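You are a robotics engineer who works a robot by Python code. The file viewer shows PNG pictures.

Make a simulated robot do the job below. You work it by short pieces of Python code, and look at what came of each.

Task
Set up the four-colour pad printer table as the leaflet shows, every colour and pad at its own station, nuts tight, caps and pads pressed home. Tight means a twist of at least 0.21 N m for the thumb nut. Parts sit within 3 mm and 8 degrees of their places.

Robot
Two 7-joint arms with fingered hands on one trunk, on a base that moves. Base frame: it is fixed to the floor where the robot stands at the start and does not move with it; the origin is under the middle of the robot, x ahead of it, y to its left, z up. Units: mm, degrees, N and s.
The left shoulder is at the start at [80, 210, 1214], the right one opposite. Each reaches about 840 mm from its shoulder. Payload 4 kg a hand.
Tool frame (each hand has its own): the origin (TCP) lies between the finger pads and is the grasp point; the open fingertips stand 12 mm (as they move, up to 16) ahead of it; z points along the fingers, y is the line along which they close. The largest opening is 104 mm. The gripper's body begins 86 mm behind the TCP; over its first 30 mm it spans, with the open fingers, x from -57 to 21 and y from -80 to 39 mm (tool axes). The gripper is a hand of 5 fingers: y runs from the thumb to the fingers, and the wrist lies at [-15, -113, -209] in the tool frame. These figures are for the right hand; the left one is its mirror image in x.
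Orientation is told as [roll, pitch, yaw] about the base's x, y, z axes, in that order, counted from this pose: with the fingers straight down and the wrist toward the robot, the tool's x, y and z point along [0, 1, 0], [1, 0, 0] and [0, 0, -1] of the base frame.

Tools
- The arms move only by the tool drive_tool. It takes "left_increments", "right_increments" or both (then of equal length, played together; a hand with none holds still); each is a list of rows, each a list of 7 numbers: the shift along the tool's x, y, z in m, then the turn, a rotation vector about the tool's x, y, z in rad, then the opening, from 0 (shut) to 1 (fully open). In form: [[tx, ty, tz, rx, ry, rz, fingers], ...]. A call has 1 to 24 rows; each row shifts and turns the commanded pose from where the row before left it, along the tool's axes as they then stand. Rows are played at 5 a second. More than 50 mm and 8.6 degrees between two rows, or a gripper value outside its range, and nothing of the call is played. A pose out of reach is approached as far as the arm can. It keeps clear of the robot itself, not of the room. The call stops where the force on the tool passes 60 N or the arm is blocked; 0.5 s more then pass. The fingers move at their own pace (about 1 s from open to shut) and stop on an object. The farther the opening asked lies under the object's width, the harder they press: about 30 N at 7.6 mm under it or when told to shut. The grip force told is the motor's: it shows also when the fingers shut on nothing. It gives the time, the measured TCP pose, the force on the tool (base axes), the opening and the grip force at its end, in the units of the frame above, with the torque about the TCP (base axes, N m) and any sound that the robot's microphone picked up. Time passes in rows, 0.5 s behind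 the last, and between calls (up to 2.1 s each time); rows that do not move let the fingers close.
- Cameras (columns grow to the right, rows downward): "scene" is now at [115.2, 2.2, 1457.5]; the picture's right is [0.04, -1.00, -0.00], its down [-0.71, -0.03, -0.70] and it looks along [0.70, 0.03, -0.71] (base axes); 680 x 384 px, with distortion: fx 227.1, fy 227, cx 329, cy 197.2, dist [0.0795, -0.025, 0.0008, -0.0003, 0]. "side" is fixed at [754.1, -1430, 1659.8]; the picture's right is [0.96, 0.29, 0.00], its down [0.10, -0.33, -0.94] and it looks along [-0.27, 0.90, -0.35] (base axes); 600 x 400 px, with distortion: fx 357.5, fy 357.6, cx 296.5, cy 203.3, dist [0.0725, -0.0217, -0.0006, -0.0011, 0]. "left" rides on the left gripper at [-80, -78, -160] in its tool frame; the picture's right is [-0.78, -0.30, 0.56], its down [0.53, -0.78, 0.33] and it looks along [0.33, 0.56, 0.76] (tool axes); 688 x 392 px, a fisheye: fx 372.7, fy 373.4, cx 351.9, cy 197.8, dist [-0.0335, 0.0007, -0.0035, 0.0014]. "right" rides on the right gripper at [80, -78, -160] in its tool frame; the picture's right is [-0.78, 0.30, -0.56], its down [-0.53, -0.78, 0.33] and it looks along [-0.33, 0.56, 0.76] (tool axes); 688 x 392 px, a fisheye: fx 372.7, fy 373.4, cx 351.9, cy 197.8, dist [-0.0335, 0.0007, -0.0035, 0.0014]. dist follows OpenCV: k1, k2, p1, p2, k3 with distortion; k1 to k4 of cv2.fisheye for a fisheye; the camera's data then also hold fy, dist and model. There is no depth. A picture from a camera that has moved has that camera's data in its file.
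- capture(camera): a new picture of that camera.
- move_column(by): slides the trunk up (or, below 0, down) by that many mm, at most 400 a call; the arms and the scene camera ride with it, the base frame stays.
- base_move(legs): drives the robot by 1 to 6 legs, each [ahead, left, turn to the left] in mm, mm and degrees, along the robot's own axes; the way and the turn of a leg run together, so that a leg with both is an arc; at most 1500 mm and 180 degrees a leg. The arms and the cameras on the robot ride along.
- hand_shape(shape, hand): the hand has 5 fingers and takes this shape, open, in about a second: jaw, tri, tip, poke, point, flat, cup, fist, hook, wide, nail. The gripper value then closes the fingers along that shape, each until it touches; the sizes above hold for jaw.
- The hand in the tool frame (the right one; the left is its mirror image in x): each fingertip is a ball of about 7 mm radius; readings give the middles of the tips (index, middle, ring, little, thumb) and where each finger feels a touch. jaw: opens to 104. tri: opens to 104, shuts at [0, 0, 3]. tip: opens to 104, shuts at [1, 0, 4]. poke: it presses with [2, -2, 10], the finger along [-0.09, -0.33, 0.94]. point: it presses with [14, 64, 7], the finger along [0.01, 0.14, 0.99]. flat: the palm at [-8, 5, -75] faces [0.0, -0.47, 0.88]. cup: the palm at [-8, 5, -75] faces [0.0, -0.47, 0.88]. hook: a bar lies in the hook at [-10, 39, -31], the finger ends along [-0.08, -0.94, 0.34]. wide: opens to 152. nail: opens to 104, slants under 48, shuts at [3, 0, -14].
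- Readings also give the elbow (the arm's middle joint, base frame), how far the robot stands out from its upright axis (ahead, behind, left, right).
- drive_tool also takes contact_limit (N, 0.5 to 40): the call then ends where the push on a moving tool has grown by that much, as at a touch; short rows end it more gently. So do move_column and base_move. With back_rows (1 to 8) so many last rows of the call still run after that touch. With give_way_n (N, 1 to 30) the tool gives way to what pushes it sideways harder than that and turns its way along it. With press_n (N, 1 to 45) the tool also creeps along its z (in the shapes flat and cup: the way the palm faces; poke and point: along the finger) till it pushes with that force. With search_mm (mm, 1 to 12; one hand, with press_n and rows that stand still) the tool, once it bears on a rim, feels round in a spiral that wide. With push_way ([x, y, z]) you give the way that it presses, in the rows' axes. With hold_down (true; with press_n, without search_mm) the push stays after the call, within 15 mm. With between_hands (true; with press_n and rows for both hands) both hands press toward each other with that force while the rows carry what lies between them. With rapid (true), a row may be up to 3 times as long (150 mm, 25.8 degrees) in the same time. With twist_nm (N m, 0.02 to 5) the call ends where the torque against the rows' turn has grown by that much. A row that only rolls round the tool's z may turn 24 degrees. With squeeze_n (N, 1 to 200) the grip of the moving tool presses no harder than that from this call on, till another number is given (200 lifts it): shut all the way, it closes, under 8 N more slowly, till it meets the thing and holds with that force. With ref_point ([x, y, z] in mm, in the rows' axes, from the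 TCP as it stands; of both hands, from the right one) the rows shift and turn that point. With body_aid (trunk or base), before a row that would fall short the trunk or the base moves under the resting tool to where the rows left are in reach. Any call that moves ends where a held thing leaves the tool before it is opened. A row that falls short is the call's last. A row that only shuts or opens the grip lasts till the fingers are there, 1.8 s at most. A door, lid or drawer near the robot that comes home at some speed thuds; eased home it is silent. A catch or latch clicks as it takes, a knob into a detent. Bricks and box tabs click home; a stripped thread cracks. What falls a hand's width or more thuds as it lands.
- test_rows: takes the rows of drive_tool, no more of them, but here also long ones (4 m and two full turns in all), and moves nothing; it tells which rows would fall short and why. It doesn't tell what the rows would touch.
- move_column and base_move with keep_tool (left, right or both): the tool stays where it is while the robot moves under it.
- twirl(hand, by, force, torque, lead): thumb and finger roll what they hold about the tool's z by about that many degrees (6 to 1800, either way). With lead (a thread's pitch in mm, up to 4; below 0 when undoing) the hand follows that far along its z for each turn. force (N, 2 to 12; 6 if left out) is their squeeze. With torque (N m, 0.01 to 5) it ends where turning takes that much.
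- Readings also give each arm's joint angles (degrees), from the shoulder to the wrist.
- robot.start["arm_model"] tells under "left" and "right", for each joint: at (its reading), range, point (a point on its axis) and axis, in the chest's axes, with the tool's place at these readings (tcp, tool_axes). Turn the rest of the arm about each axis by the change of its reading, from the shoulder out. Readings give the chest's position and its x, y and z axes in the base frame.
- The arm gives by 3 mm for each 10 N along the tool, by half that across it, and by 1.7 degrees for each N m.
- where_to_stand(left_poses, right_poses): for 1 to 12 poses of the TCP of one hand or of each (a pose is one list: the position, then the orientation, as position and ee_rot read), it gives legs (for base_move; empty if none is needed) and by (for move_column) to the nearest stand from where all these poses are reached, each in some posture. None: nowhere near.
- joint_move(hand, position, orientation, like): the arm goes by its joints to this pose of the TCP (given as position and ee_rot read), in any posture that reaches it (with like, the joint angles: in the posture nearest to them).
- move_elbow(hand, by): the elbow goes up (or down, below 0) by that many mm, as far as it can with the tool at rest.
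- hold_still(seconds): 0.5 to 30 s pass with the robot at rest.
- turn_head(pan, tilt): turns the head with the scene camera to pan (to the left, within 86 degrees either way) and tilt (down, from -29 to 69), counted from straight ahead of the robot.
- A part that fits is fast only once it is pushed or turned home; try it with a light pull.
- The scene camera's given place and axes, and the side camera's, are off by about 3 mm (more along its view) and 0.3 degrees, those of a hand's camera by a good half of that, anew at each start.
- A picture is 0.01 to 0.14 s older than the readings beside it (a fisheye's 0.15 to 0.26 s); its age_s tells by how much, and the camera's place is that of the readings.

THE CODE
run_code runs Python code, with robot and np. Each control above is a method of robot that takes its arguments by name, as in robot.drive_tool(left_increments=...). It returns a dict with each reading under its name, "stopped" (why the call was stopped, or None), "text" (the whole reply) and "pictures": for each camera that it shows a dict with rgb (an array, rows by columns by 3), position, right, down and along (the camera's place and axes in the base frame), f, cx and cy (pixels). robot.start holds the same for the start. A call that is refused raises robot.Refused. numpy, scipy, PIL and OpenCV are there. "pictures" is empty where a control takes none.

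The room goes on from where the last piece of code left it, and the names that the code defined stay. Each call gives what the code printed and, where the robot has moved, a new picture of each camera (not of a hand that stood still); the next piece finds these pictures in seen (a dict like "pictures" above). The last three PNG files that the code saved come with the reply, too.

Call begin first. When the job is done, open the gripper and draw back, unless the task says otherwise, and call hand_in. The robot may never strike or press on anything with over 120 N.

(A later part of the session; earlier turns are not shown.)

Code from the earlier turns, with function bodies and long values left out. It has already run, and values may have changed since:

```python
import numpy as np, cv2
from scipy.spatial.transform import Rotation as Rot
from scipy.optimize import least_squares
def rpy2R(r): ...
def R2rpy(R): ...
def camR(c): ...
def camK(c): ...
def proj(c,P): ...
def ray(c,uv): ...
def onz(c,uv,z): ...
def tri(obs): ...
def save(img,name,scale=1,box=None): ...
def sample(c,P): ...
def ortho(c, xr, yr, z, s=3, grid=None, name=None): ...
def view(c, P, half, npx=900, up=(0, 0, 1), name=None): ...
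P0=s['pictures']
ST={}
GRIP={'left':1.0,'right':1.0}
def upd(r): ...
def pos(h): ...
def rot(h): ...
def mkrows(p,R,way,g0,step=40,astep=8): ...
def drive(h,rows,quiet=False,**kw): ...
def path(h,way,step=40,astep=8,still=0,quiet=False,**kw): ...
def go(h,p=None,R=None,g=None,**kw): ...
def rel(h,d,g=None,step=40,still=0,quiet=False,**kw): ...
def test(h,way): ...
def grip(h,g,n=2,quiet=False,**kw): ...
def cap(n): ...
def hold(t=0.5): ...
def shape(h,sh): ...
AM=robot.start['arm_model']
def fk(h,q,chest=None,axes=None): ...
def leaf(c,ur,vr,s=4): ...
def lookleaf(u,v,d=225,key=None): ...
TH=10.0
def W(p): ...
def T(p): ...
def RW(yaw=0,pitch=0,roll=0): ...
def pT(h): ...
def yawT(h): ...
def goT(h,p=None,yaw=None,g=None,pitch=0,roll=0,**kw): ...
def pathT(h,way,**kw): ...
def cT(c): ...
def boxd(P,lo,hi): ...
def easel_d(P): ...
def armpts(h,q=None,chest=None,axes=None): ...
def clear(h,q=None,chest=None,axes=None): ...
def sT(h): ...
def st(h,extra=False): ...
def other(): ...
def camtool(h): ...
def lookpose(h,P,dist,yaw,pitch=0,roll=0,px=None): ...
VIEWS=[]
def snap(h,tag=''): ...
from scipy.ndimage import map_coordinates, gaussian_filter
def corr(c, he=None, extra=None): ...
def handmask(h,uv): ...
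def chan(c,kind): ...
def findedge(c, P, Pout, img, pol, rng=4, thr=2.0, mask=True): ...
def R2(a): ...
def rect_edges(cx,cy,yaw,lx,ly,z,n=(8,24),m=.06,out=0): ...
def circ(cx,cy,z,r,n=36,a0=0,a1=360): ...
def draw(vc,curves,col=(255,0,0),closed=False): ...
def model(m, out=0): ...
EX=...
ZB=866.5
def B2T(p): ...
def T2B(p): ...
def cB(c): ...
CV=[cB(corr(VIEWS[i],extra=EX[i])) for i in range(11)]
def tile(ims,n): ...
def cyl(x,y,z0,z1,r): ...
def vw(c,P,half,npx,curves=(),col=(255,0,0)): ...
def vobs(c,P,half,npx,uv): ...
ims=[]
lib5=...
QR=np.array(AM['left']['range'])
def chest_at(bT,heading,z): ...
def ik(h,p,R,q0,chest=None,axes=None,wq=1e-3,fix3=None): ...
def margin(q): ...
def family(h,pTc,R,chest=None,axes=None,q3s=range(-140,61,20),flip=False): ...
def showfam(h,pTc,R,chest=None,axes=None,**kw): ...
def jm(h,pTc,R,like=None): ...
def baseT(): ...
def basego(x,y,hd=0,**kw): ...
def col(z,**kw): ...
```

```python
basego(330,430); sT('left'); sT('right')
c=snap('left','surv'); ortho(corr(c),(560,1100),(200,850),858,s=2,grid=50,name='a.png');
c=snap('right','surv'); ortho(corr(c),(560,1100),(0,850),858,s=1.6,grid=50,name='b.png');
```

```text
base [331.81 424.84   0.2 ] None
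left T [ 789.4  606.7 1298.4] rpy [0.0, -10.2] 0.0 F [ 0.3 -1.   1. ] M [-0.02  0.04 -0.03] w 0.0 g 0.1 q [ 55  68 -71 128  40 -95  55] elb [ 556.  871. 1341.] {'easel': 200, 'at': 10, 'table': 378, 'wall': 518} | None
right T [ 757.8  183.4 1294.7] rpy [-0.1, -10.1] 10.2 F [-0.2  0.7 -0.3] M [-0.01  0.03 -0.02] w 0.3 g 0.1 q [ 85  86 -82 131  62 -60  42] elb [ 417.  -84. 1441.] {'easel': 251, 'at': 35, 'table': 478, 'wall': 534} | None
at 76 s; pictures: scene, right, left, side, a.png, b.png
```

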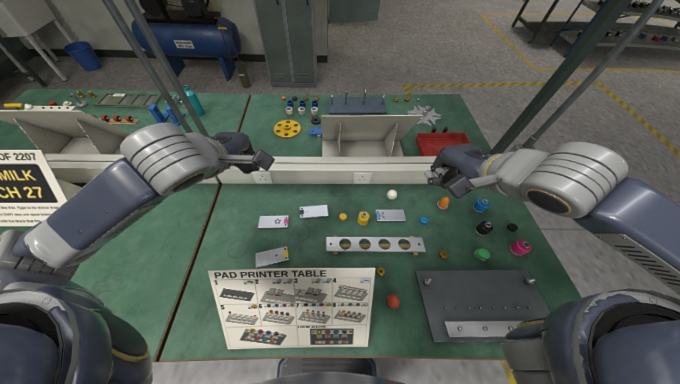

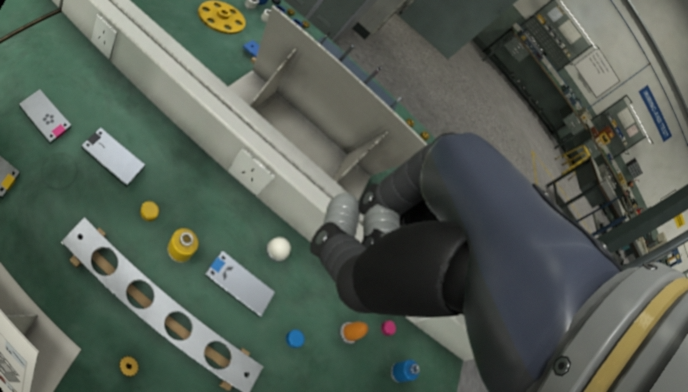

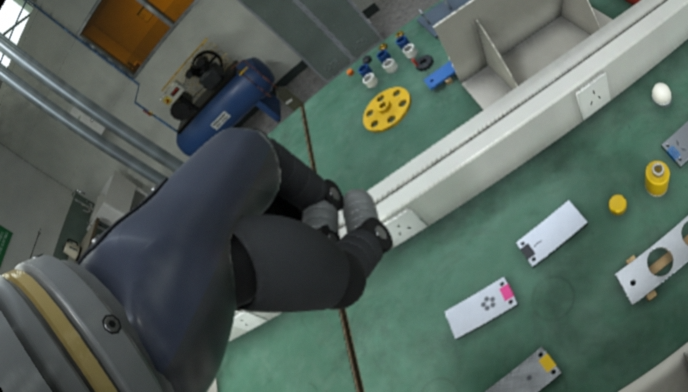

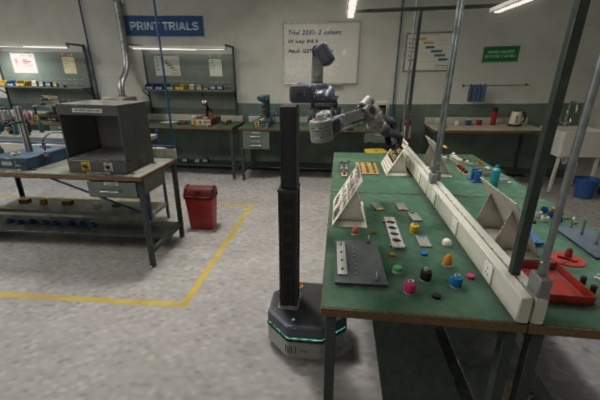

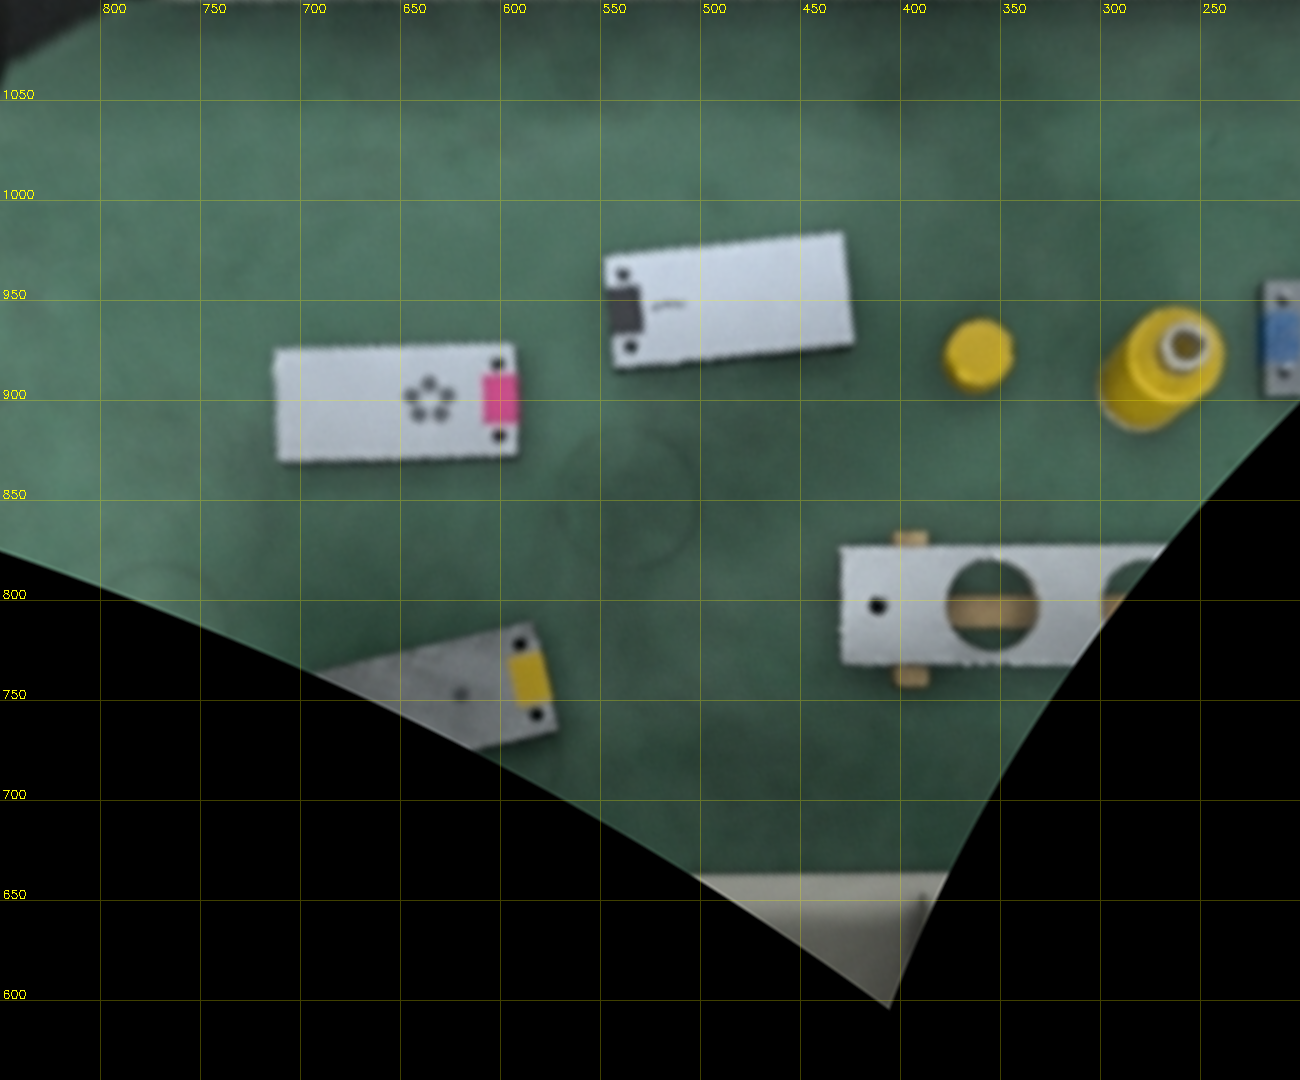

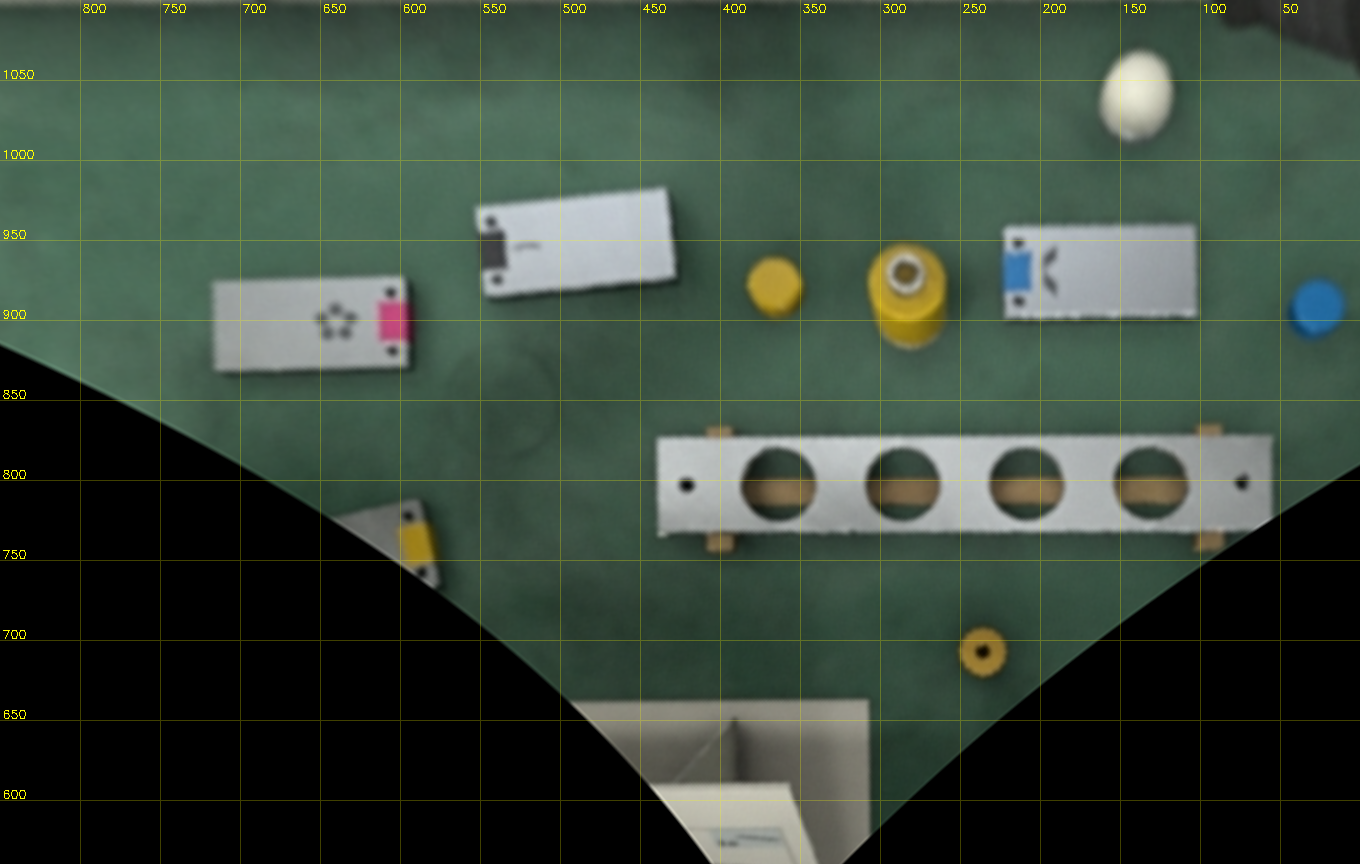

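```python
sc=cT(cap('scene')); 
print(tri([(sc,(375.5,267.3)),(corr(VIEWS[-1]),(39,351)),(cT(P0['side']),(361,183.5))]))
print(onz(sc,(208,270.5),1130),onz(sc,(375.5,267.3),1130))
for h,yaw in (('left',13.5),('left',-166.5),('left',-76.5),('left',103.5),('right',103.5),('right',-166.5)):
    for b in ((330,430),(400,500),(400,700 if h=='right' else 330)):
        ch,ax=chest_at(b,0,1460); print(h,yaw,b)
        fam=family(h,(748,637,865),RW(yaw),ch,ax,q3s=range(-140,-39,20),flip=True)
        for q in fam:
            cl=clear(h,q,ch,ax)
            if cl['easel']>-10: print('   ',np.round(q).astype(int),round(margin(q)),cl)
```

```text
(array([ 623.03,  307.87, 1101.59]), [[-0.4, 2.0], [1.3, 1.7], [1.0, -0.4]])
[ 613.86  717.42 1130.  ] [ 619.02  311.89 1130.  ]
left 13.5 (330, 430)
left 13.5 (400, 500)
left 13.5 (400, 330)
left -166.5 (330, 430)
    [   5   53 -140   10  145  -82 -168] 4 {'easel': 76, 'at': 35, 'table': 63, 'wall': 215}
    [   5   53 -140    9  -35   82   12] 7 {'easel': 76, 'at': 35, 'table': 63, 'wall': 215}
    [   7   52 -120   10  124  -83 -167] 5 {'easel': 70, 'at': 11, 'table': 63, 'wall': 215}
    [   6   52 -120    9  -56   83   13] 7 {'easel': 70, 'at': 11, 'table': 63, 'wall': 215}
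    [   7   50 -100   10  103  -85 -166] 6 {'easel': 58, 'at': 11, 'table': 63, 'wall': 215}
    [   7   50 -100    9  -77   85   14] 7 {'easel': 59, 'at': 11, 'table': 63, 'wall': 215}
    [   7   48  -80   10   83  -86 -166] 6 {'easel': 47, 'at': 11, 'table': 63, 'wall': 215}
    [  7  48 -80   9 -97  86  14] 7 {'easel': 47, 'at': 11, 'table': 63, 'wall': 215}
    [   7   47  -60   10   64  -88 -166] 6 {'easel': 36, 'at': 11, 'table': 63, 'wall': 215}
    [   6   47  -60    9 -116   88   14] 7 {'easel': 37, 'at': 11, 'table': 63, 'wall': 215}
    [   5   46  -40   10   45  -89 -167] 5 {'easel': 28, 'at': 11, 'table': 63, 'wall': 215}
    [   5   46  -40    9 -135   89   13] 7 {'easel': 29, 'at': 11, 'table': 63, 'wall': 215}
left -166.5 (400, 500)
    [  10   60 -140   42  138  -64 -150] 7 {'easel': 76, 'at': 35, 'table': 63, 'wall': 215}
    [  10   60 -140   42  -42   64   30] 7 {'easel': 76, 'at': 35, 'table': 63, 'wall': 215}
    [  17   53 -120   42  112  -72 -144] 27 {'easel': 76, 'at': 35, 'table': 63, 'wall': 215}
    [  17   53 -120   42  -68   72   36] 27 {'easel': 76, 'at': 35, 'table': 63, 'wall': 215}
    [  21   45 -100   42   89  -80 -143] 29 {'easel': 69, 'at': 11, 'table': 63, 'wall': 215}
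    [  20   45 -100   42  -91   80   37] 35 {'easel': 69, 'at': 11, 'table': 63, 'wall': 215}
    [  21   37  -80   42   69  -87 -144] 28 {'easel': 34, 'at': 10, 'table': 63, 'wall': 215}
    [  20   37  -80   42 -111   87   36] 28 {'easel': 34, 'at': 10, 'table': 63, 'wall': 215}
    [  17   31  -60   42   52  -93 -147] 22 {'easel': 3, 'at': 10, 'table': 63, 'wall': 215}
    [  17   31  -60   42 -128   93   33] 22 {'easel': 3, 'at': 10, 'table': 63, 'wall': 215}
left -166.5 (400, 330)
    [  33   59 -140   38  124  -71 -166] 6 {'easel': 76, 'at': 35, 'table': 63, 'wall': 215}
    [  33   59 -140   38  -56   71   14] 7 {'easel': 76, 'at': 35, 'table': 63, 'wall': 215}
    [  39   53 -120   38  100  -79 -163] 9 {'easel': 76, 'at': 35, 'table': 63, 'wall': 215}
    [  39   53 -120   38  -80   79   17] 27 {'easel': 76, 'at': 35, 'table': 63, 'wall': 215}
    [  43   46 -100   38   78  -87 -163] 9 {'easel': 44, 'at': 11, 'table': 63, 'wall': 215}
    [  43   46 -100   38 -102   87   17] 28 {'easel': 44, 'at': 11, 'table': 63, 'wall': 215}
    [  43   39  -80   38   58  -93 -165] 7 {'easel': 16, 'at': 11, 'table': 63, 'wall': 215}
    [  43   39  -80   38 -122   93   15] 22 {'easel': 16, 'at': 11, 'table': 63, 'wall': 215}
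    [  39   33  -60   38   40  -97 -169] 3 {'easel': -2, 'at': 11, 'table': 63, 'wall': 215}
    [  39   33  -60   38 -140   97   11] 18 {'easel': -2, 'at': 11, 'table': 63, 'wall': 215}
left -76.5 (330, 430)
left -76.5 (400, 500)
left -76.5 (400, 330)
left 103.5 (330, 430)
    [   3   60 -140   47   84  -70  166] 6 {'easel': 55, 'at': 14, 'table': 63, 'wall': 237}
    [   3   60 -140   47  -96   70  -14] 7 {'easel': 55, 'at': 14, 'table': 63, 'wall': 237}
    [  11   52 -120   47   60  -80  163] 9 {'easel': 35, 'at': 13, 'table': 63, 'wall': 237}
    [  11   52 -120   47 -120   80  -17] 27 {'easel': 35, 'at': 13, 'table': 63, 'wall': 237}
    [  16   42 -100   47   38  -87  156] 16 {'easel': 4, 'at': 12, 'table': 63, 'wall': 237}
    [  16   42 -100   47 -142   87  -24] 22 {'easel': 4, 'at': 12, 'table': 63, 'wall': 237}
left 103.5 (400, 500)
    [  -7   60 -140   55  -93   71    1] 7 {'easel': 61, 'at': 35, 'table': 63, 'wall': 237}
    [   4   49 -120   55 -118   84   -2] 27 {'easel': 61, 'at': 35, 'table': 63, 'wall': 237}
    [  10   37 -100   55   37  -94  169] 3 {'easel': 25, 'at': 12, 'table': 63, 'wall': 237}
    [  10   37 -100   55 -143   94  -11] 21 {'easel': 25, 'at': 12, 'table': 63, 'wall': 237}
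left 103.5 (400, 330)
    [  34   57 -140   67   56  -73  171] 1 {'easel': 58, 'at': 14, 'table': 63, 'wall': 237}
    [  34   57 -140   67 -124   73   -9] 7 {'easel': 58, 'at': 14, 'table': 63, 'wall': 237}
    [  51   41 -120   67   27  -87  155] 17 {'easel': 1, 'at': 12, 'table': 63, 'wall': 237}
    [  51   41 -120   67 -153   87  -25] 11 {'easel': 1, 'at': 12, 'table': 63, 'wall': 237}
right 103.5 (330, 430)
right 103.5 (400, 500)
    [ -20   59 -140   40    6   23   71] 7 {'easel': 17, 'at': 36, 'table': 63, 'wall': 281}
    [ -13   53 -120   40  143  -25  -88] 21 {'easel': 17, 'at': 36, 'table': 63, 'wall': 282}
    [ -13   53 -120   40  -37   25   91] 27 {'easel': 17, 'at': 36, 'table': 63, 'wall': 281}
    [  -9   45 -100   40  111  -31  -78] 38 {'easel': 17, 'at': 36, 'table': 63, 'wall': 282}
    [  -9   45 -100   40  -69   31  102] 38 {'easel': 17, 'at': 36, 'table': 63, 'wall': 281}
    [ -9  38 -80  40  90 -39 -76] 38 {'easel': 17, 'at': 36, 'table': 63, 'wall': 282}
    [ -9  38 -80  40 -90  39 104] 38 {'easel': 17, 'at': 36, 'table': 63, 'wall': 281}
    [-13  32 -60  40  74 -45 -77] 38 {'easel': 5, 'at': 10, 'table': 63, 'wall': 282}
    [ -13   32  -60   40 -106   45  103] 38 {'easel': 5, 'at': 10, 'table': 63, 'wall': 281}
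right 103.5 (400, 700)
    [  24   59 -140   61  153  -26 -113] 7 {'easel': 17, 'at': 36, 'table': 63, 'wall': 282}
    [  24   59 -140   61  -27   26   67] 7 {'easel': 17, 'at': 36, 'table': 63, 'wall': 281}
    [  37   46 -120   61  108  -38  -93] 27 {'easel': 17, 'at': 36, 'table': 63, 'wall': 282}
    [  37   46 -120   61  -72   38   87] 27 {'easel': 17, 'at': 36, 'table': 63, 'wall': 281}
right -166.5 (330, 430)
right -166.5 (400, 500)
right -166.5 (400, 700)
    [ -14   58 -140   29  138  -73 -161] 7 {'easel': 76, 'at': 35, 'table': 63, 'wall': 221}
    [ -14   58 -140   29  -42   73   19] 7 {'easel': 76, 'at': 35, 'table': 63, 'wall': 221}
    [  -9   53 -120   29  115  -77 -157] 15 {'easel': 76, 'at': 35, 'table': 63, 'wall': 221}
    [  -9   53 -120   29  -65   77   23] 27 {'easel': 76, 'at': 35, 'table': 63, 'wall': 221}
    [  -7   48 -100   29   93  -83 -156] 16 {'easel': 76, 'at': 35, 'table': 63, 'wall': 221}
    [  -7   48 -100   29  -87   83   24] 27 {'easel': 76, 'at': 35, 'table': 63, 'wall': 221}
    [  -7   43  -80   29   73  -88 -156] 16 {'easel': 63, 'at': 10, 'table': 63, 'wall': 221}
    [  -7   43  -80   29 -107   88   24] 27 {'easel': 63, 'at': 10, 'table': 63, 'wall': 221}
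    [  -9   38  -60   29   55  -92 -158] 14 {'easel': 36, 'at': 10, 'table': 63, 'wall': 221}
    [  -9   38  -60   29 -125   92   22] 23 {'easel': 37, 'at': 10, 'table': 63, 'wall': 221}
    [ -14   35  -40   29   38  -95 -161] 11 {'easel': 16, 'at': 10, 'table': 63, 'wall': 221}
    [ -14   35  -40   29 -142   95   19] 20 {'easel': 17, 'at': 10, 'table': 63, 'wall': 221}
at 76 s; pictures: none, as the robot has not moved
```

```python
def fitrect(views,m0,free=(0,1,2,3,4,5),kind='lum',pol=1,rngs=(4,3,2),thr=4,n=(16,8),verbose=True,faronly=False):
    m=np.array(m0,float); free=list(free)
    for rng in rngs:
        O=[]
        for c in views:
            E=rect_edges(*m,n=n); Eo=rect_edges(*m,n=n,out=1); L=chan(c,kind)
            for j in range(4):
                if faronly and ((Eo[j][0]-E[j][0])@(E[j][0]-c['position']))<0: continue
                uv,nn,ok=findedge(c,E[j],Eo[j],L,pol,rng,thr); O.append((c,j,uv,nn,ok))
        def res(x):
            mm=m.copy(); mm[free]=x; E=rect_edges(*mm,n=n)
            return np.concatenate([((proj(c,E[j])-uv)*nn).sum(1)[ok] for c,j,uv,nn,ok in O])
        S=least_squares(res,m[free],loss='soft_l1',f_scale=.3); m[free]=S.x
    if verbose: print(m,'n',len(S.fun),'med',round(np.median(np.abs(S.fun)),2))
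    return m
VL,VR=corr(VIEWS[11]),corr(VIEWS[12])
mM=fitrect([VL,VR],(898,652,91.3,120,55,864))
mK=fitrect([VL,VR],(947,487,-84,120,55,864))
def hp(im): 
    g=im.astype(float).mean(2); return gaussian_filter(g,2)-gaussian_filter(g,12)
for z in range(846,868,2):
    a=hp(ortho(VL,(770,860),(450,590),z,s=1.5)); b=hp(ortho(VR,(770,860),(450,590),z,s=1.5)); print(z,round(np.corrcoef(a[20:-20,20:-20].ravel(),b[20:-20,20:-20].ravel())[0,1],3),end='; ')
ims=[vw(corr(VIEWS[i],extra=EX[i]),(928,163,860),75,450) for i in (0,1,2,9,10)]+[vw(corr(VIEWS[1],extra=EX[1]),(797,100,870),75,450)]
save(tile(ims,3),'a.png')
```

```text
[895.34 650.41  91.53 118.65  55.41 865.62] n 96 med 0.36
[945.3  486.29 -84.08 118.23  55.39 866.33] n 91 med 0.47
846 0.446; 848 0.54; 850 0.637; 852 0.724; 854 0.795; 856 0.84; 858 0.853; 860 0.83; 862 0.774; 864 0.692; 866 0.593;
at 76 s; pictures: a.png
```

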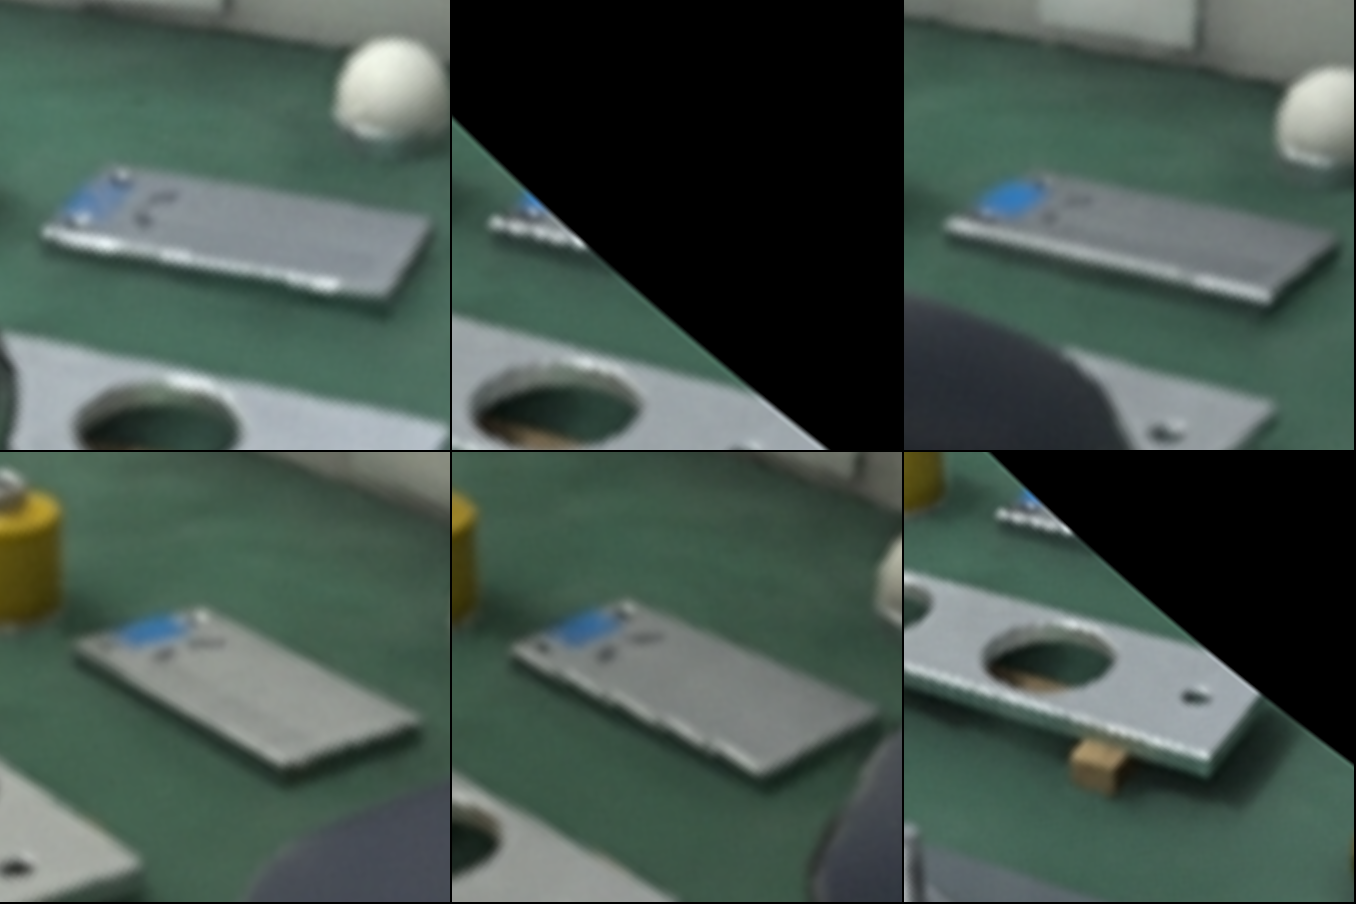

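```python
def easel_d(P):
    a=np.array([468,850.]); b=np.array([624,1128.]); c=np.array([662,850.])
    Q=P[:,[0,2]]
    def seg(a,b):
        t=np.clip((Q-a)@(b-a)/((b-a)@(b-a)),0,1); return np.linalg.norm(Q-a-t[:,None]*(b-a),axis=1)
    d=np.minimum(seg(a,b),seg(b,c))
    def cr(a,b): return (b-a)[0]*(Q[:,1]-a[1])-(b-a)[1]*(Q[:,0]-a[0])
    d[(cr(a,b)<0)&(cr(b,c)<0)&(Q[:,1]>850)]=0
    dy=np.maximum(np.maximum(303-P[:,1],P[:,1]-735),0)
    return np.hypot(d,dy)
for h,p,yaw,stands in (('left',(897,651,866),1.5,((400,440,0),(460,440,0),(440,480,-30),(440,520,-50))),('right',(748,637,866),-166.5,((440,560,30),(440,520,55),(460,560,45)))):
    for b in stands:
        ch,ax=chest_at(b,b[2],1455); print(h,yaw,b)
        fam=family(h,p,RW(yaw),ch,ax,q3s=range(-140,-19,30),flip=True)
        for q in fam:
            cl=clear(h,q,ch,ax)
            print('   ',np.round(q).astype(int),round(margin(q)),cl['easel'],cl['at'],np.round(T(fk(h,q,ch,ax)[2][3])))
print(T(onz(P0['scene'],(372,263),150)),T(onz(P0['scene'],(383,325),0)))
```

```text
left 1.5 (400, 440, 0)
    [  36   59 -140   64    2  -31  115] 7 71 14 [ 688.  816. 1316.]
    [  56   37 -110   64    3  -32   63] 37 -6 12 [ 570.  817. 1221.]
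    [ 60  17 -80  64   2 -33  25] 47 -43 12 [ 506.  733. 1167.]
    [ 43   9 -50  64   1 -34   9] 62 -45 13 [ 495.  685. 1157.]
    [ 19   7 -20  64   1 -34   2] 62 -46 13 [ 493.  662. 1155.]
left 1.5 (460, 440, 0)
    [  50   54 -140   75   -7  -38  109] 7 71 14 [ 693.  851. 1292.]
    [ 63  -9 -50  75   3 -34 -16] 44 -43 12 [ 501.  606. 1160.]
    [ 26  -5 -20  75   2 -33  -6] 61 -44 13 [ 495.  636. 1158.]
left 1.5 (440, 480, -30)
    [ 77 -20 -20  84  18 -34 -41] 30 -46 12 [ 529.  541. 1179.]
    [  77  -20  -20   84 -162   34  139] 2 -46 12 [ 529.  541. 1179.]
left 1.5 (440, 520, -50)
right -166.5 (440, 560, 30)
    [   7   61 -140   53  137  -55 -139] 7 74 35 [ 868.  509. 1324.]
    [   7   61 -140   53  -43   55   41] 7 74 35 [ 868.  509. 1324.]
    [  20   46 -110   53   95  -72 -130] 37 74 35 [ 835.  436. 1252.]
    [  20   46 -110   53  -85   72   50] 37 74 35 [ 835.  436. 1252.]
    [  22   31  -80   53   64  -87 -133] 28 74 35 [ 766.  417. 1196.]
    [  22   31  -80   53 -116   87   47] 28 74 35 [ 766.  417. 1196.]
    [  12   21  -50   53   43  -95 -139] 20 40 8 [ 712.  432. 1171.]
    [  12   21  -50   53 -137   95   41] 20 40 8 [ 712.  432. 1172.]
    [  -5   17  -20   53   28  -99 -144] 16 6 8 [ 677.  452. 1164.]
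    [  -5   17  -20   53 -152   99   36] 12 6 8 [ 677.  452. 1164.]
right -166.5 (440, 520, 55)
    [  43   59 -140   67  121  -49 -129] 7 74 35 [ 920.  505. 1313.]
    [  43   59 -140   67  -59   49   51] 7 74 35 [ 920.  505. 1313.]
    [  66   34 -110   67   73  -78 -125] 37 74 35 [ 828.  412. 1212.]
    [  66   34 -110   67 -107   78   55] 37 74 35 [ 828.  412. 1212.]
    [  71   12  -80   67   39  -96 -137] 19 37 8 [ 712.  428. 1162.]
    [  71   12  -80   67 -141   96   43] 19 37 8 [ 713.  428. 1162.]
    [  51    6  -50   67   27 -100 -143] 15 2 8 [ 677.  449. 1156.]
    [  51    6  -50   67 -153  100   37] 11 2 8 [ 678.  449. 1156.]
    [  25    4  -20   67   22 -102 -146] 13 -9 8 [ 665.  459. 1155.]
    [  25    4  -20   67 -158  102   34] 6 -9 8 [ 665.  459. 1155.]
right -166.5 (460, 560, 45)
    [  34   58 -140   68  119  -49 -127] 7 74 35 [ 926.  505. 1310.]
    [  34   58 -140   68  -61   49   53] 7 74 35 [ 926.  505. 1310.]
    [  59   32 -110   68   70  -79 -125] 36 74 35 [ 823.  409. 1206.]
    [  59   32 -110   68 -110   79   55] 36 74 35 [ 823.  409. 1206.]
    [  64    9  -80   68   35  -98 -139] 17 26 8 [ 702.  433. 1159.]
    [  64    9  -80   68 -145   98   41] 17 26 8 [ 702.  433. 1159.]
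    [  43    4  -50   68   25 -101 -144] 14 -1 8 [ 674.  452. 1155.]
    [  43    4  -50   68 -155  101   36] 9 -1 8 [ 674.  452. 1155.]
    [  15    3  -20   68   22 -102 -146] 13 -9 8 [ 665.  458. 1155.]
    [  16    3  -20   68 -158  102   34] 6 -9 8 [ 666.  458. 1155.]
[ 779.25 -379.85  150.  ] [ 478.46 -378.17    0.  ]
at 76 s; pictures: none, as the robot has not moved
```

```python
sd=cT(cap('side')); b=baseT()
X,Z=np.meshgrid(np.arange(-50,1000,1.0),np.arange(1500,0,-1.0))
im=sample(sd,np.stack([X,np.full_like(X,b[1]),Z],-1)).copy()
for x in range(-300,600,100):
    u=int(b[0]+x+50); cv2.line(im,(u,0),(u,1499),(255,255,0),1); cv2.putText(im,str(x),(u+2,700),0,.6,(255,255,0),1)
save(im,'a.png',.7)
for h,p,yaw,stands in (('right',(897,651,866),-178.5,((420,540,45),(420,560,60),(400,560,45))),('right',(748,637,866),-166.5,((420,540,45),(400,560,45))),('right',(947,487,866),6,((420,540,45),(420,400,45)))):
    for b in stands:
        ch,ax=chest_at(b,b[2],1430); print(h,yaw,b)
        fam=family(h,p,RW(yaw),ch,ax,q3s=range(-140,-19,30))
        for q in fam:
            cl=clear(h,q,ch,ax)
            print('   ',np.round(q).astype(int),round(margin(q)),cl['easel'],cl['at'],np.round(T(fk(h,q,ch,ax)[2][3])))
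```

```text
right -178.5 (420, 540, 45)
    [  27   62 -140   30  148  -72 -150] 7 216 4 [ 889.  517. 1305.]
    [  27   62 -140   30  -32   72   30] 7 216 4 [ 889.  517. 1305.]
    [  33   55 -110   30  114  -79 -144] 28 195 4 [ 874.  479. 1265.]
    [  33   55 -110   30  -66   79   36] 28 195 4 [ 874.  479. 1265.]
    [  34   47  -80   30   83  -87 -143] 28 163 6 [ 842.  468. 1224.]
    [ 34  47 -80  30 -97  87  37] 28 163 6 [ 842.  468. 1224.]
    [  30   40  -50   30   56  -93 -145] 22 129 6 [ 808.  481. 1194.]
    [  21   37  -20   30   32  -98 -150] 17 102 7 [ 780.  506. 1180.]
right -178.5 (420, 560, 60)
    [  59   65 -140   48  136  -65 -148] 7 222 35 [ 921.  515. 1318.]
    [  59   65 -140   48  -44   65   32] 7 222 35 [ 921.  515. 1318.]
    [  69   52 -110   48   98  -79 -141] 31 195 5 [ 878.  465. 1252.]
    [  69   52 -110   48  -82   79   39] 36 195 5 [ 878.  465. 1252.]
    [  71   39  -80   48   67  -93 -143] 22 139 6 [ 821.  468. 1194.]
    [  71   39  -80   48 -113   93   37] 22 139 6 [ 821.  468. 1194.]
    [  63   29  -50   48   43 -101 -149] 14 94 7 [ 777.  500. 1163.]
    [  63   29  -50   48 -137  101   31] 14 95 7 [ 777.  500. 1163.]
    [  49   25  -20   48   24 -106 -155] 9 69 7 [ 751.  536. 1150.]
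right -178.5 (400, 560, 45)
    [  29   61 -140   26  148  -75 -154] 7 205 4 [ 869.  528. 1301.]
    [  29   61 -140   26  -32   75   26] 7 205 4 [ 869.  528. 1301.]
    [  34   55 -110   26  114  -81 -149] 23 184 5 [ 855.  495. 1266.]
    [  34   55 -110   26  -66   81   31] 24 184 5 [ 855.  495. 1266.]
    [  35   48  -80   26   84  -88 -147] 24 153 6 [ 827.  486. 1229.]
    [ 35  48 -80  26 -96  88  32] 24 153 6 [ 827.  486. 1229.]
    [  31   43  -50   26   56  -94 -150] 21 123 7 [ 797.  498. 1201.]
    [  24   39  -20   26   31  -98 -154] 17 97 7 [ 772.  523. 1187.]
right -166.5 (420, 540, 45)
    [  31   64 -140   66  128  -53 -132] 7 74 35 [ 897.  502. 1315.]
    [  31   64 -140   66  -52   53   48] 7 74 35 [ 897.  502. 1315.]
    [  49   43 -110   66   84  -77 -125] 37 74 35 [ 835.  414. 1218.]
    [  49   43 -110   66  -96   77   55] 37 74 35 [ 835.  414. 1218.]
    [  52   23  -80   66   52  -96 -132] 19 56 8 [ 736.  413. 1153.]
    [  52   23  -80   66 -128   96   48] 19 56 8 [ 736.  413. 1153.]
    [  38   13  -50   66   34 -103 -140] 12 2 8 [ 683.  438. 1136.]
    [  16   10  -20   66   24 -106 -145] 9 -23 8 [ 659.  457. 1132.]
right -166.5 (400, 560, 45)
    [  36   64 -140   65  126  -55 -135] 7 74 35 [ 881.  499. 1315.]
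    [  36   64 -140   65  -54   55   45] 7 74 35 [ 881.  499. 1315.]
    [  53   44 -110   65   83  -79 -128] 36 74 35 [ 812.  417. 1218.]
    [  53   44 -110   65  -97   79   52] 36 74 35 [ 812.  417. 1218.]
    [  57   23  -80   65   50  -98 -137] 17 35 8 [ 714.  424. 1153.]
    [  57   23  -80   65 -130   98   43] 17 36 8 [ 714.  424. 1153.]
    [  42   13  -50   65   32 -105 -145] 10 -17 8 [ 664.  454. 1136.]
    [  21   10  -20   65   22 -108 -150] 7 -41 8 [ 641.  475. 1132.]
right 6 (420, 540, 45)
    [ 100   52 -140   86   -9  -42   98] 7 115 12 [ 755.  236. 1259.]
    [ 68 -13 -20  86   4 -37 -14] 39 -52 11 [ 543.  475. 1143.]
right 6 (420, 400, 45)
    [  52   60 -140   78   11  -55  127] 7 145 17 [ 889.  260. 1293.]
    [ 64  -5 -50  78 -27 -43  38] 43 -53 10 [ 585.  304. 1132.]
    [ 30  -3 -20  78 -26 -45  42] 63 -58 10 [ 594.  291. 1132.]
at 76 s; pictures: a.png
```

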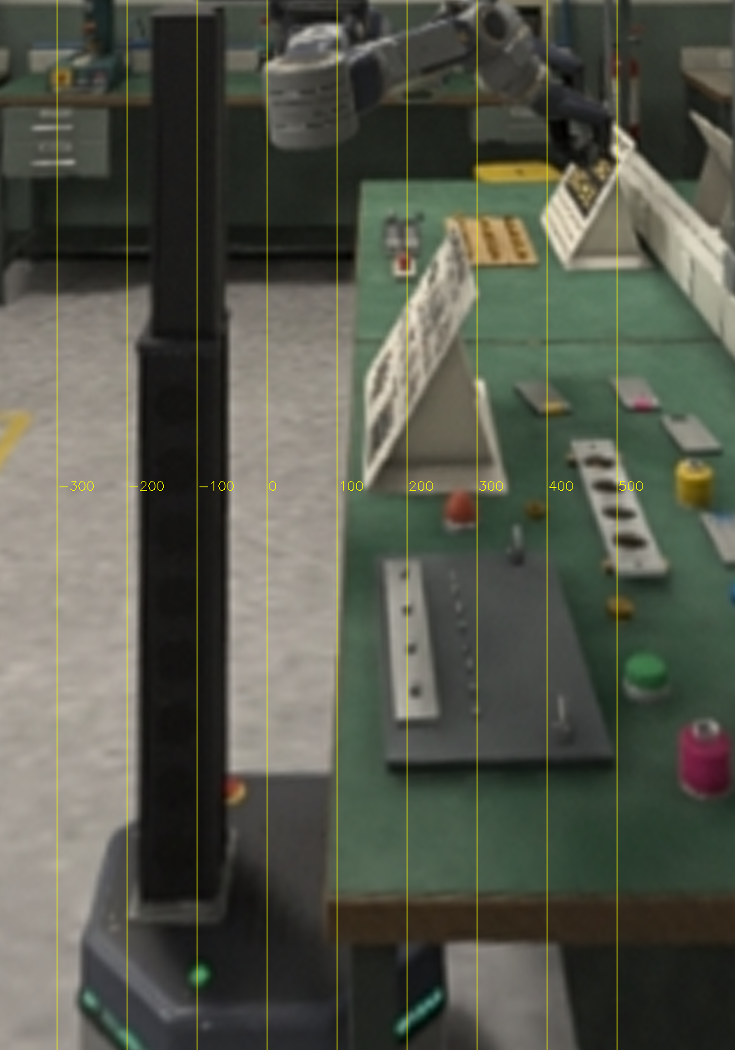

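```python
upd(robot.base_move(legs=[[0,115,0],[0,0,45]])); print(baseT(),ST['stopped'])
basego(398,550,45); sT('left'); sT('right')
for p,yaw in (((850,640,1200),120),((850,640,1150),150),((820,620,1050),190),((800,637,960),193.5)):
    print(p,yaw); showfam('right',p,RW(yaw),q3s=range(-140,-59,20))
```

```text
[334.25 541.18  46.  ] None
base [395.88 547.47  45.7 ] None
left T [ 589.1 1001.4 1298.9] rpy [0.2, -10.0] 45.8 F [-0.2  0.   0.3] M [-0.02  0.03 -0.04] w 0.0 g 0.0 q [ 55  68 -71 128  40 -94  55] elb [ 229. 1018. 1342.] {'easel': 311, 'at': 35, 'table': 429, 'wall': 650} | None
right T [ 871.4  684.7 1292.2] rpy [0.2, -10.1] 55.9 F [ 0.8  0.5 -0.3] M [-0.02  0.04  0.01] w 0.3 g 0.0 q [ 85  86 -82 131  62 -60  42] elb [ 821.  252. 1441.] {'easel': 270, 'at': 2, 'table': 474, 'wall': 453} | None
(850, 640, 1200) 120
   [  74  112 -120  106  151  -42  -84] elb [ 842.  313. 1579.] m 12 {'easel': 241, 'at': 35, 'table': 398, 'wall': 374}
   [  74  112 -120  106  -29   42   96] elb [ 842.  313. 1579.] m 12 {'easel': 241, 'at': 35, 'table': 398, 'wall': 374}
   [  83   89 -100  106  118  -59  -62] elb [ 836.  264. 1457.] m 24 {'easel': 241, 'at': 35, 'table': 398, 'wall': 374}
   [  83   89 -100  106  -62   59  118] elb [ 836.  264. 1457.] m 24 {'easel': 241, 'at': 35, 'table': 398, 'wall': 374}
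   [ 83  63 -80 106  96 -84 -54] elb [ 808.  285. 1319.] m 24 {'easel': 204, 'at': 7, 'table': 356, 'wall': 374}
   [ 83  63 -80 106 -84  84 126] elb [ 808.  285. 1319.] m 24 {'easel': 204, 'at': 7, 'table': 356, 'wall': 374}
   [  74   44  -60  106   81 -104  -54] elb [ 776.  348. 1238.] m 11 {'easel': 130, 'at': 8, 'table': 275, 'wall': 374}
(850, 640, 1150) 150
   [  53  112 -140   92  -12   54   59] elb [ 877.  413. 1584.] m 7 {'easel': 223, 'at': 35, 'table': 348, 'wall': 330}
   [  65   98 -120   92  141  -61 -103] elb [ 882.  348. 1512.] m 23 {'easel': 223, 'at': 35, 'table': 348, 'wall': 330}
   [  65   98 -120   92  -39   61   77] elb [ 882.  348. 1512.] m 26 {'easel': 223, 'at': 35, 'table': 348, 'wall': 330}
   [  72   79 -100   92  116  -77  -89] elb [ 864.  313. 1405.] m 35 {'easel': 223, 'at': 35, 'table': 348, 'wall': 330}
   [  72   79 -100   92  -64   77   91] elb [ 864.  313. 1405.] m 35 {'easel': 223, 'at': 35, 'table': 348, 'wall': 330}
   [ 72  58 -80  92  95 -97 -84] elb [ 827.  331. 1299.] m 18 {'easel': 200, 'at': 6, 'table': 336, 'wall': 330}
   [ 72  58 -80  92 -85  97  96] elb [ 827.  331. 1299.] m 18 {'easel': 200, 'at': 6, 'table': 336, 'wall': 330}
   [  65   43  -60   92   80 -113  -84] elb [ 789.  379. 1234.] m 2 {'easel': 138, 'at': 7, 'table': 271, 'wall': 330}
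   [  65   43  -60   92 -100  113   96] elb [ 789.  379. 1234.] m 2 {'easel': 138, 'at': 7, 'table': 271, 'wall': 330}
(820, 620, 1050) 190
   [  43   93 -140   82  141  -63 -137] elb [ 907.  461. 1488.] m 7 {'easel': 170, 'at': 35, 'table': 248, 'wall': 281}
   [  43   93 -140   82  -39   63   43] elb [ 907.  461. 1488.] m 7 {'easel': 170, 'at': 35, 'table': 248, 'wall': 281}
   [  55   79 -120   82  117  -77 -125] elb [ 897.  397. 1411.] m 27 {'easel': 170, 'at': 35, 'table': 248, 'wall': 281}
   [  55   79 -120   82  -63   77   55] elb [ 897.  397. 1411.] m 27 {'easel': 170, 'at': 35, 'table': 248, 'wall': 281}
   [  62   61 -100   82   94  -96 -120] elb [ 855.  369. 1316.] m 19 {'easel': 170, 'at': 35, 'table': 248, 'wall': 281}
   [  62   61 -100   82  -86   96   60] elb [ 855.  369. 1316.] m 19 {'easel': 170, 'at': 35, 'table': 248, 'wall': 281}
   [  62   43  -80   82   73 -113 -122] elb [ 798.  385. 1239.] m 2 {'easel': 146, 'at': 7, 'table': 248, 'wall': 281}
   [  62   44  -80   82 -107  113   58] elb [ 798.  385. 1239.] m 2 {'easel': 147, 'at': 7, 'table': 248, 'wall': 281}
(800, 637, 960) 193.5
   [  37   77 -140   69  134  -61 -138] elb [ 901.  490. 1404.] m 7 {'easel': 138, 'at': 35, 'table': 158, 'wall': 236}
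   [  37   77 -140   69  -46   61   42] elb [ 901.  490. 1404.] m 7 {'easel': 138, 'at': 35, 'table': 158, 'wall': 236}
   [  49   64 -120   69  107  -75 -129] elb [ 880.  430. 1337.] m 27 {'easel': 138, 'at': 35, 'table': 158, 'wall': 236}
   [  49   64 -120   69  -73   75   51] elb [ 880.  430. 1337.] m 27 {'easel': 138, 'at': 35, 'table': 158, 'wall': 236}
   [  55   49 -100   69   83  -91 -128] elb [ 829.  404. 1265.] m 24 {'easel': 138, 'at': 35, 'table': 158, 'wall': 236}
   [  55   49 -100   69  -97   91   52] elb [ 829.  404. 1265.] m 24 {'easel': 138, 'at': 35, 'table': 158, 'wall': 236}
   [  55   35  -80   69   62 -104 -132] elb [ 772.  413. 1212.] m 11 {'easel': 112, 'at': 8, 'table': 158, 'wall': 236}
   [  55   35  -80   69 -118  104   48] elb [ 772.  413. 1212.] m 11 {'easel': 112, 'at': 8, 'table': 158, 'wall': 236}
   [  49   26  -60   69   46 -112 -138] elb [ 728.  437. 1186.] m 3 {'easel': 61, 'at': 8, 'table': 158, 'wall': 236}
at 80 s; pictures: scene, right, left, side
```

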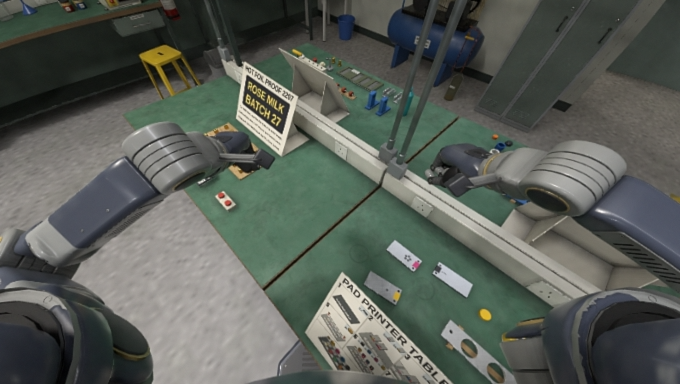

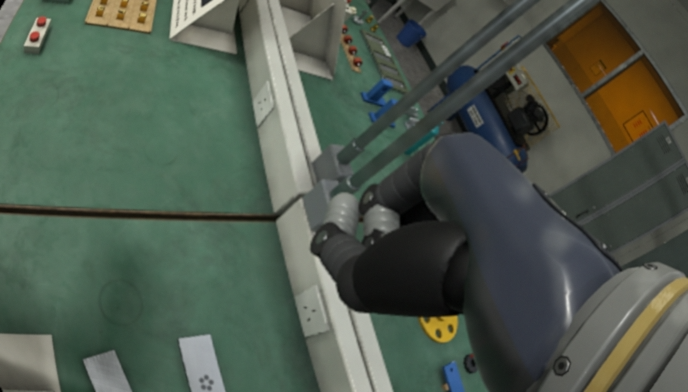

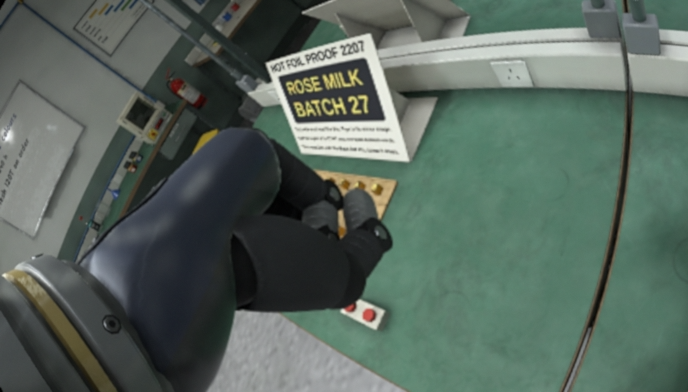

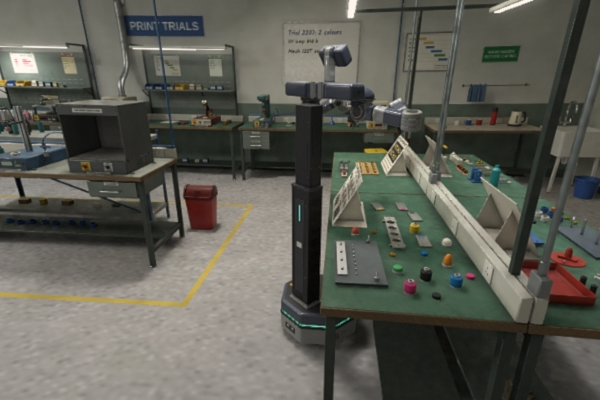

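```python
def toR(w):
    return None if w is None else (RW(w) if np.isscalar(w) else (RW(*w) if np.ndim(w)==1 else np.array(w)))
def safe(h,way,chunk=3,minc=35,step=35,astep=7,still=2,**kw):
    rows=mkrows(pos(h),rot(h),[(None if w[0] is None else W(w[0]),toR(w[1]),w[2] if len(w)>2 else None) for w in way],GRIP[h],step,astep)
    lo=999
    for i in range(0,len(rows),chunk):
        rr=rows[i:i+chunk]
        if i+chunk>=len(rows): rr=rr+[[0,0,0,0,0,0,rr[-1][6]]]*still
        r=drive(h,rr,quiet=True,**kw); c=clear(h); lo=min(lo,c['easel'])
        if r['stopped'] or 'out of reach' in r['text'] or c['easel']<minc or c['table']<20 or c['wall']<20:
            print('HALT at row',i); sT(h); raise RuntimeError('halt')
    print('min easel',lo,end=' | '); sT(h)
safe('right',[((860,660,1240),90),((850,640,1180),125),((840,640,1120),160),((820,650,1040),190)])
shape('right','jaw')
safe('right',[((790,660,980),193.5)])
c=snap('right','Y'); ortho(corr(c),(660,960),(500,780),861,s=3,grid=50,name='a.png');
```

```text
min easel 163 | right T [ 815.5  646.7 1041. ] rpy [0.2, 0.1] -170.0 F [ 0.3 -0.2 -0.3] M [ 0.01 -0.03  0.03] w 0.3 g 0.1 q [  55   65 -105   77  101  -89 -120] elb [ 871.  398. 1340.] {'easel': 163, 'at': 35, 'table': 241, 'wall': 282} | None
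   > right_mean force: [0.06, 0.02, -0.16]
min easel 130 | right T [791.6 658.8 977.5] rpy [0.2, 0.1] -166.8 F [ 0.1  0.3 -0.4] M [ 0.    0.01 -0.04] w 101.3 g 0.0 q [  49   58 -108   70   97  -83 -124] elb [ 859.  425. 1310.] {'easel': 130, 'at': 35, 'table': 177, 'wall': 256} | None
   > right_mean force: [0.07, 0.36, -0.26]
at 91 s; pictures: scene, right, left, side, a.png
```

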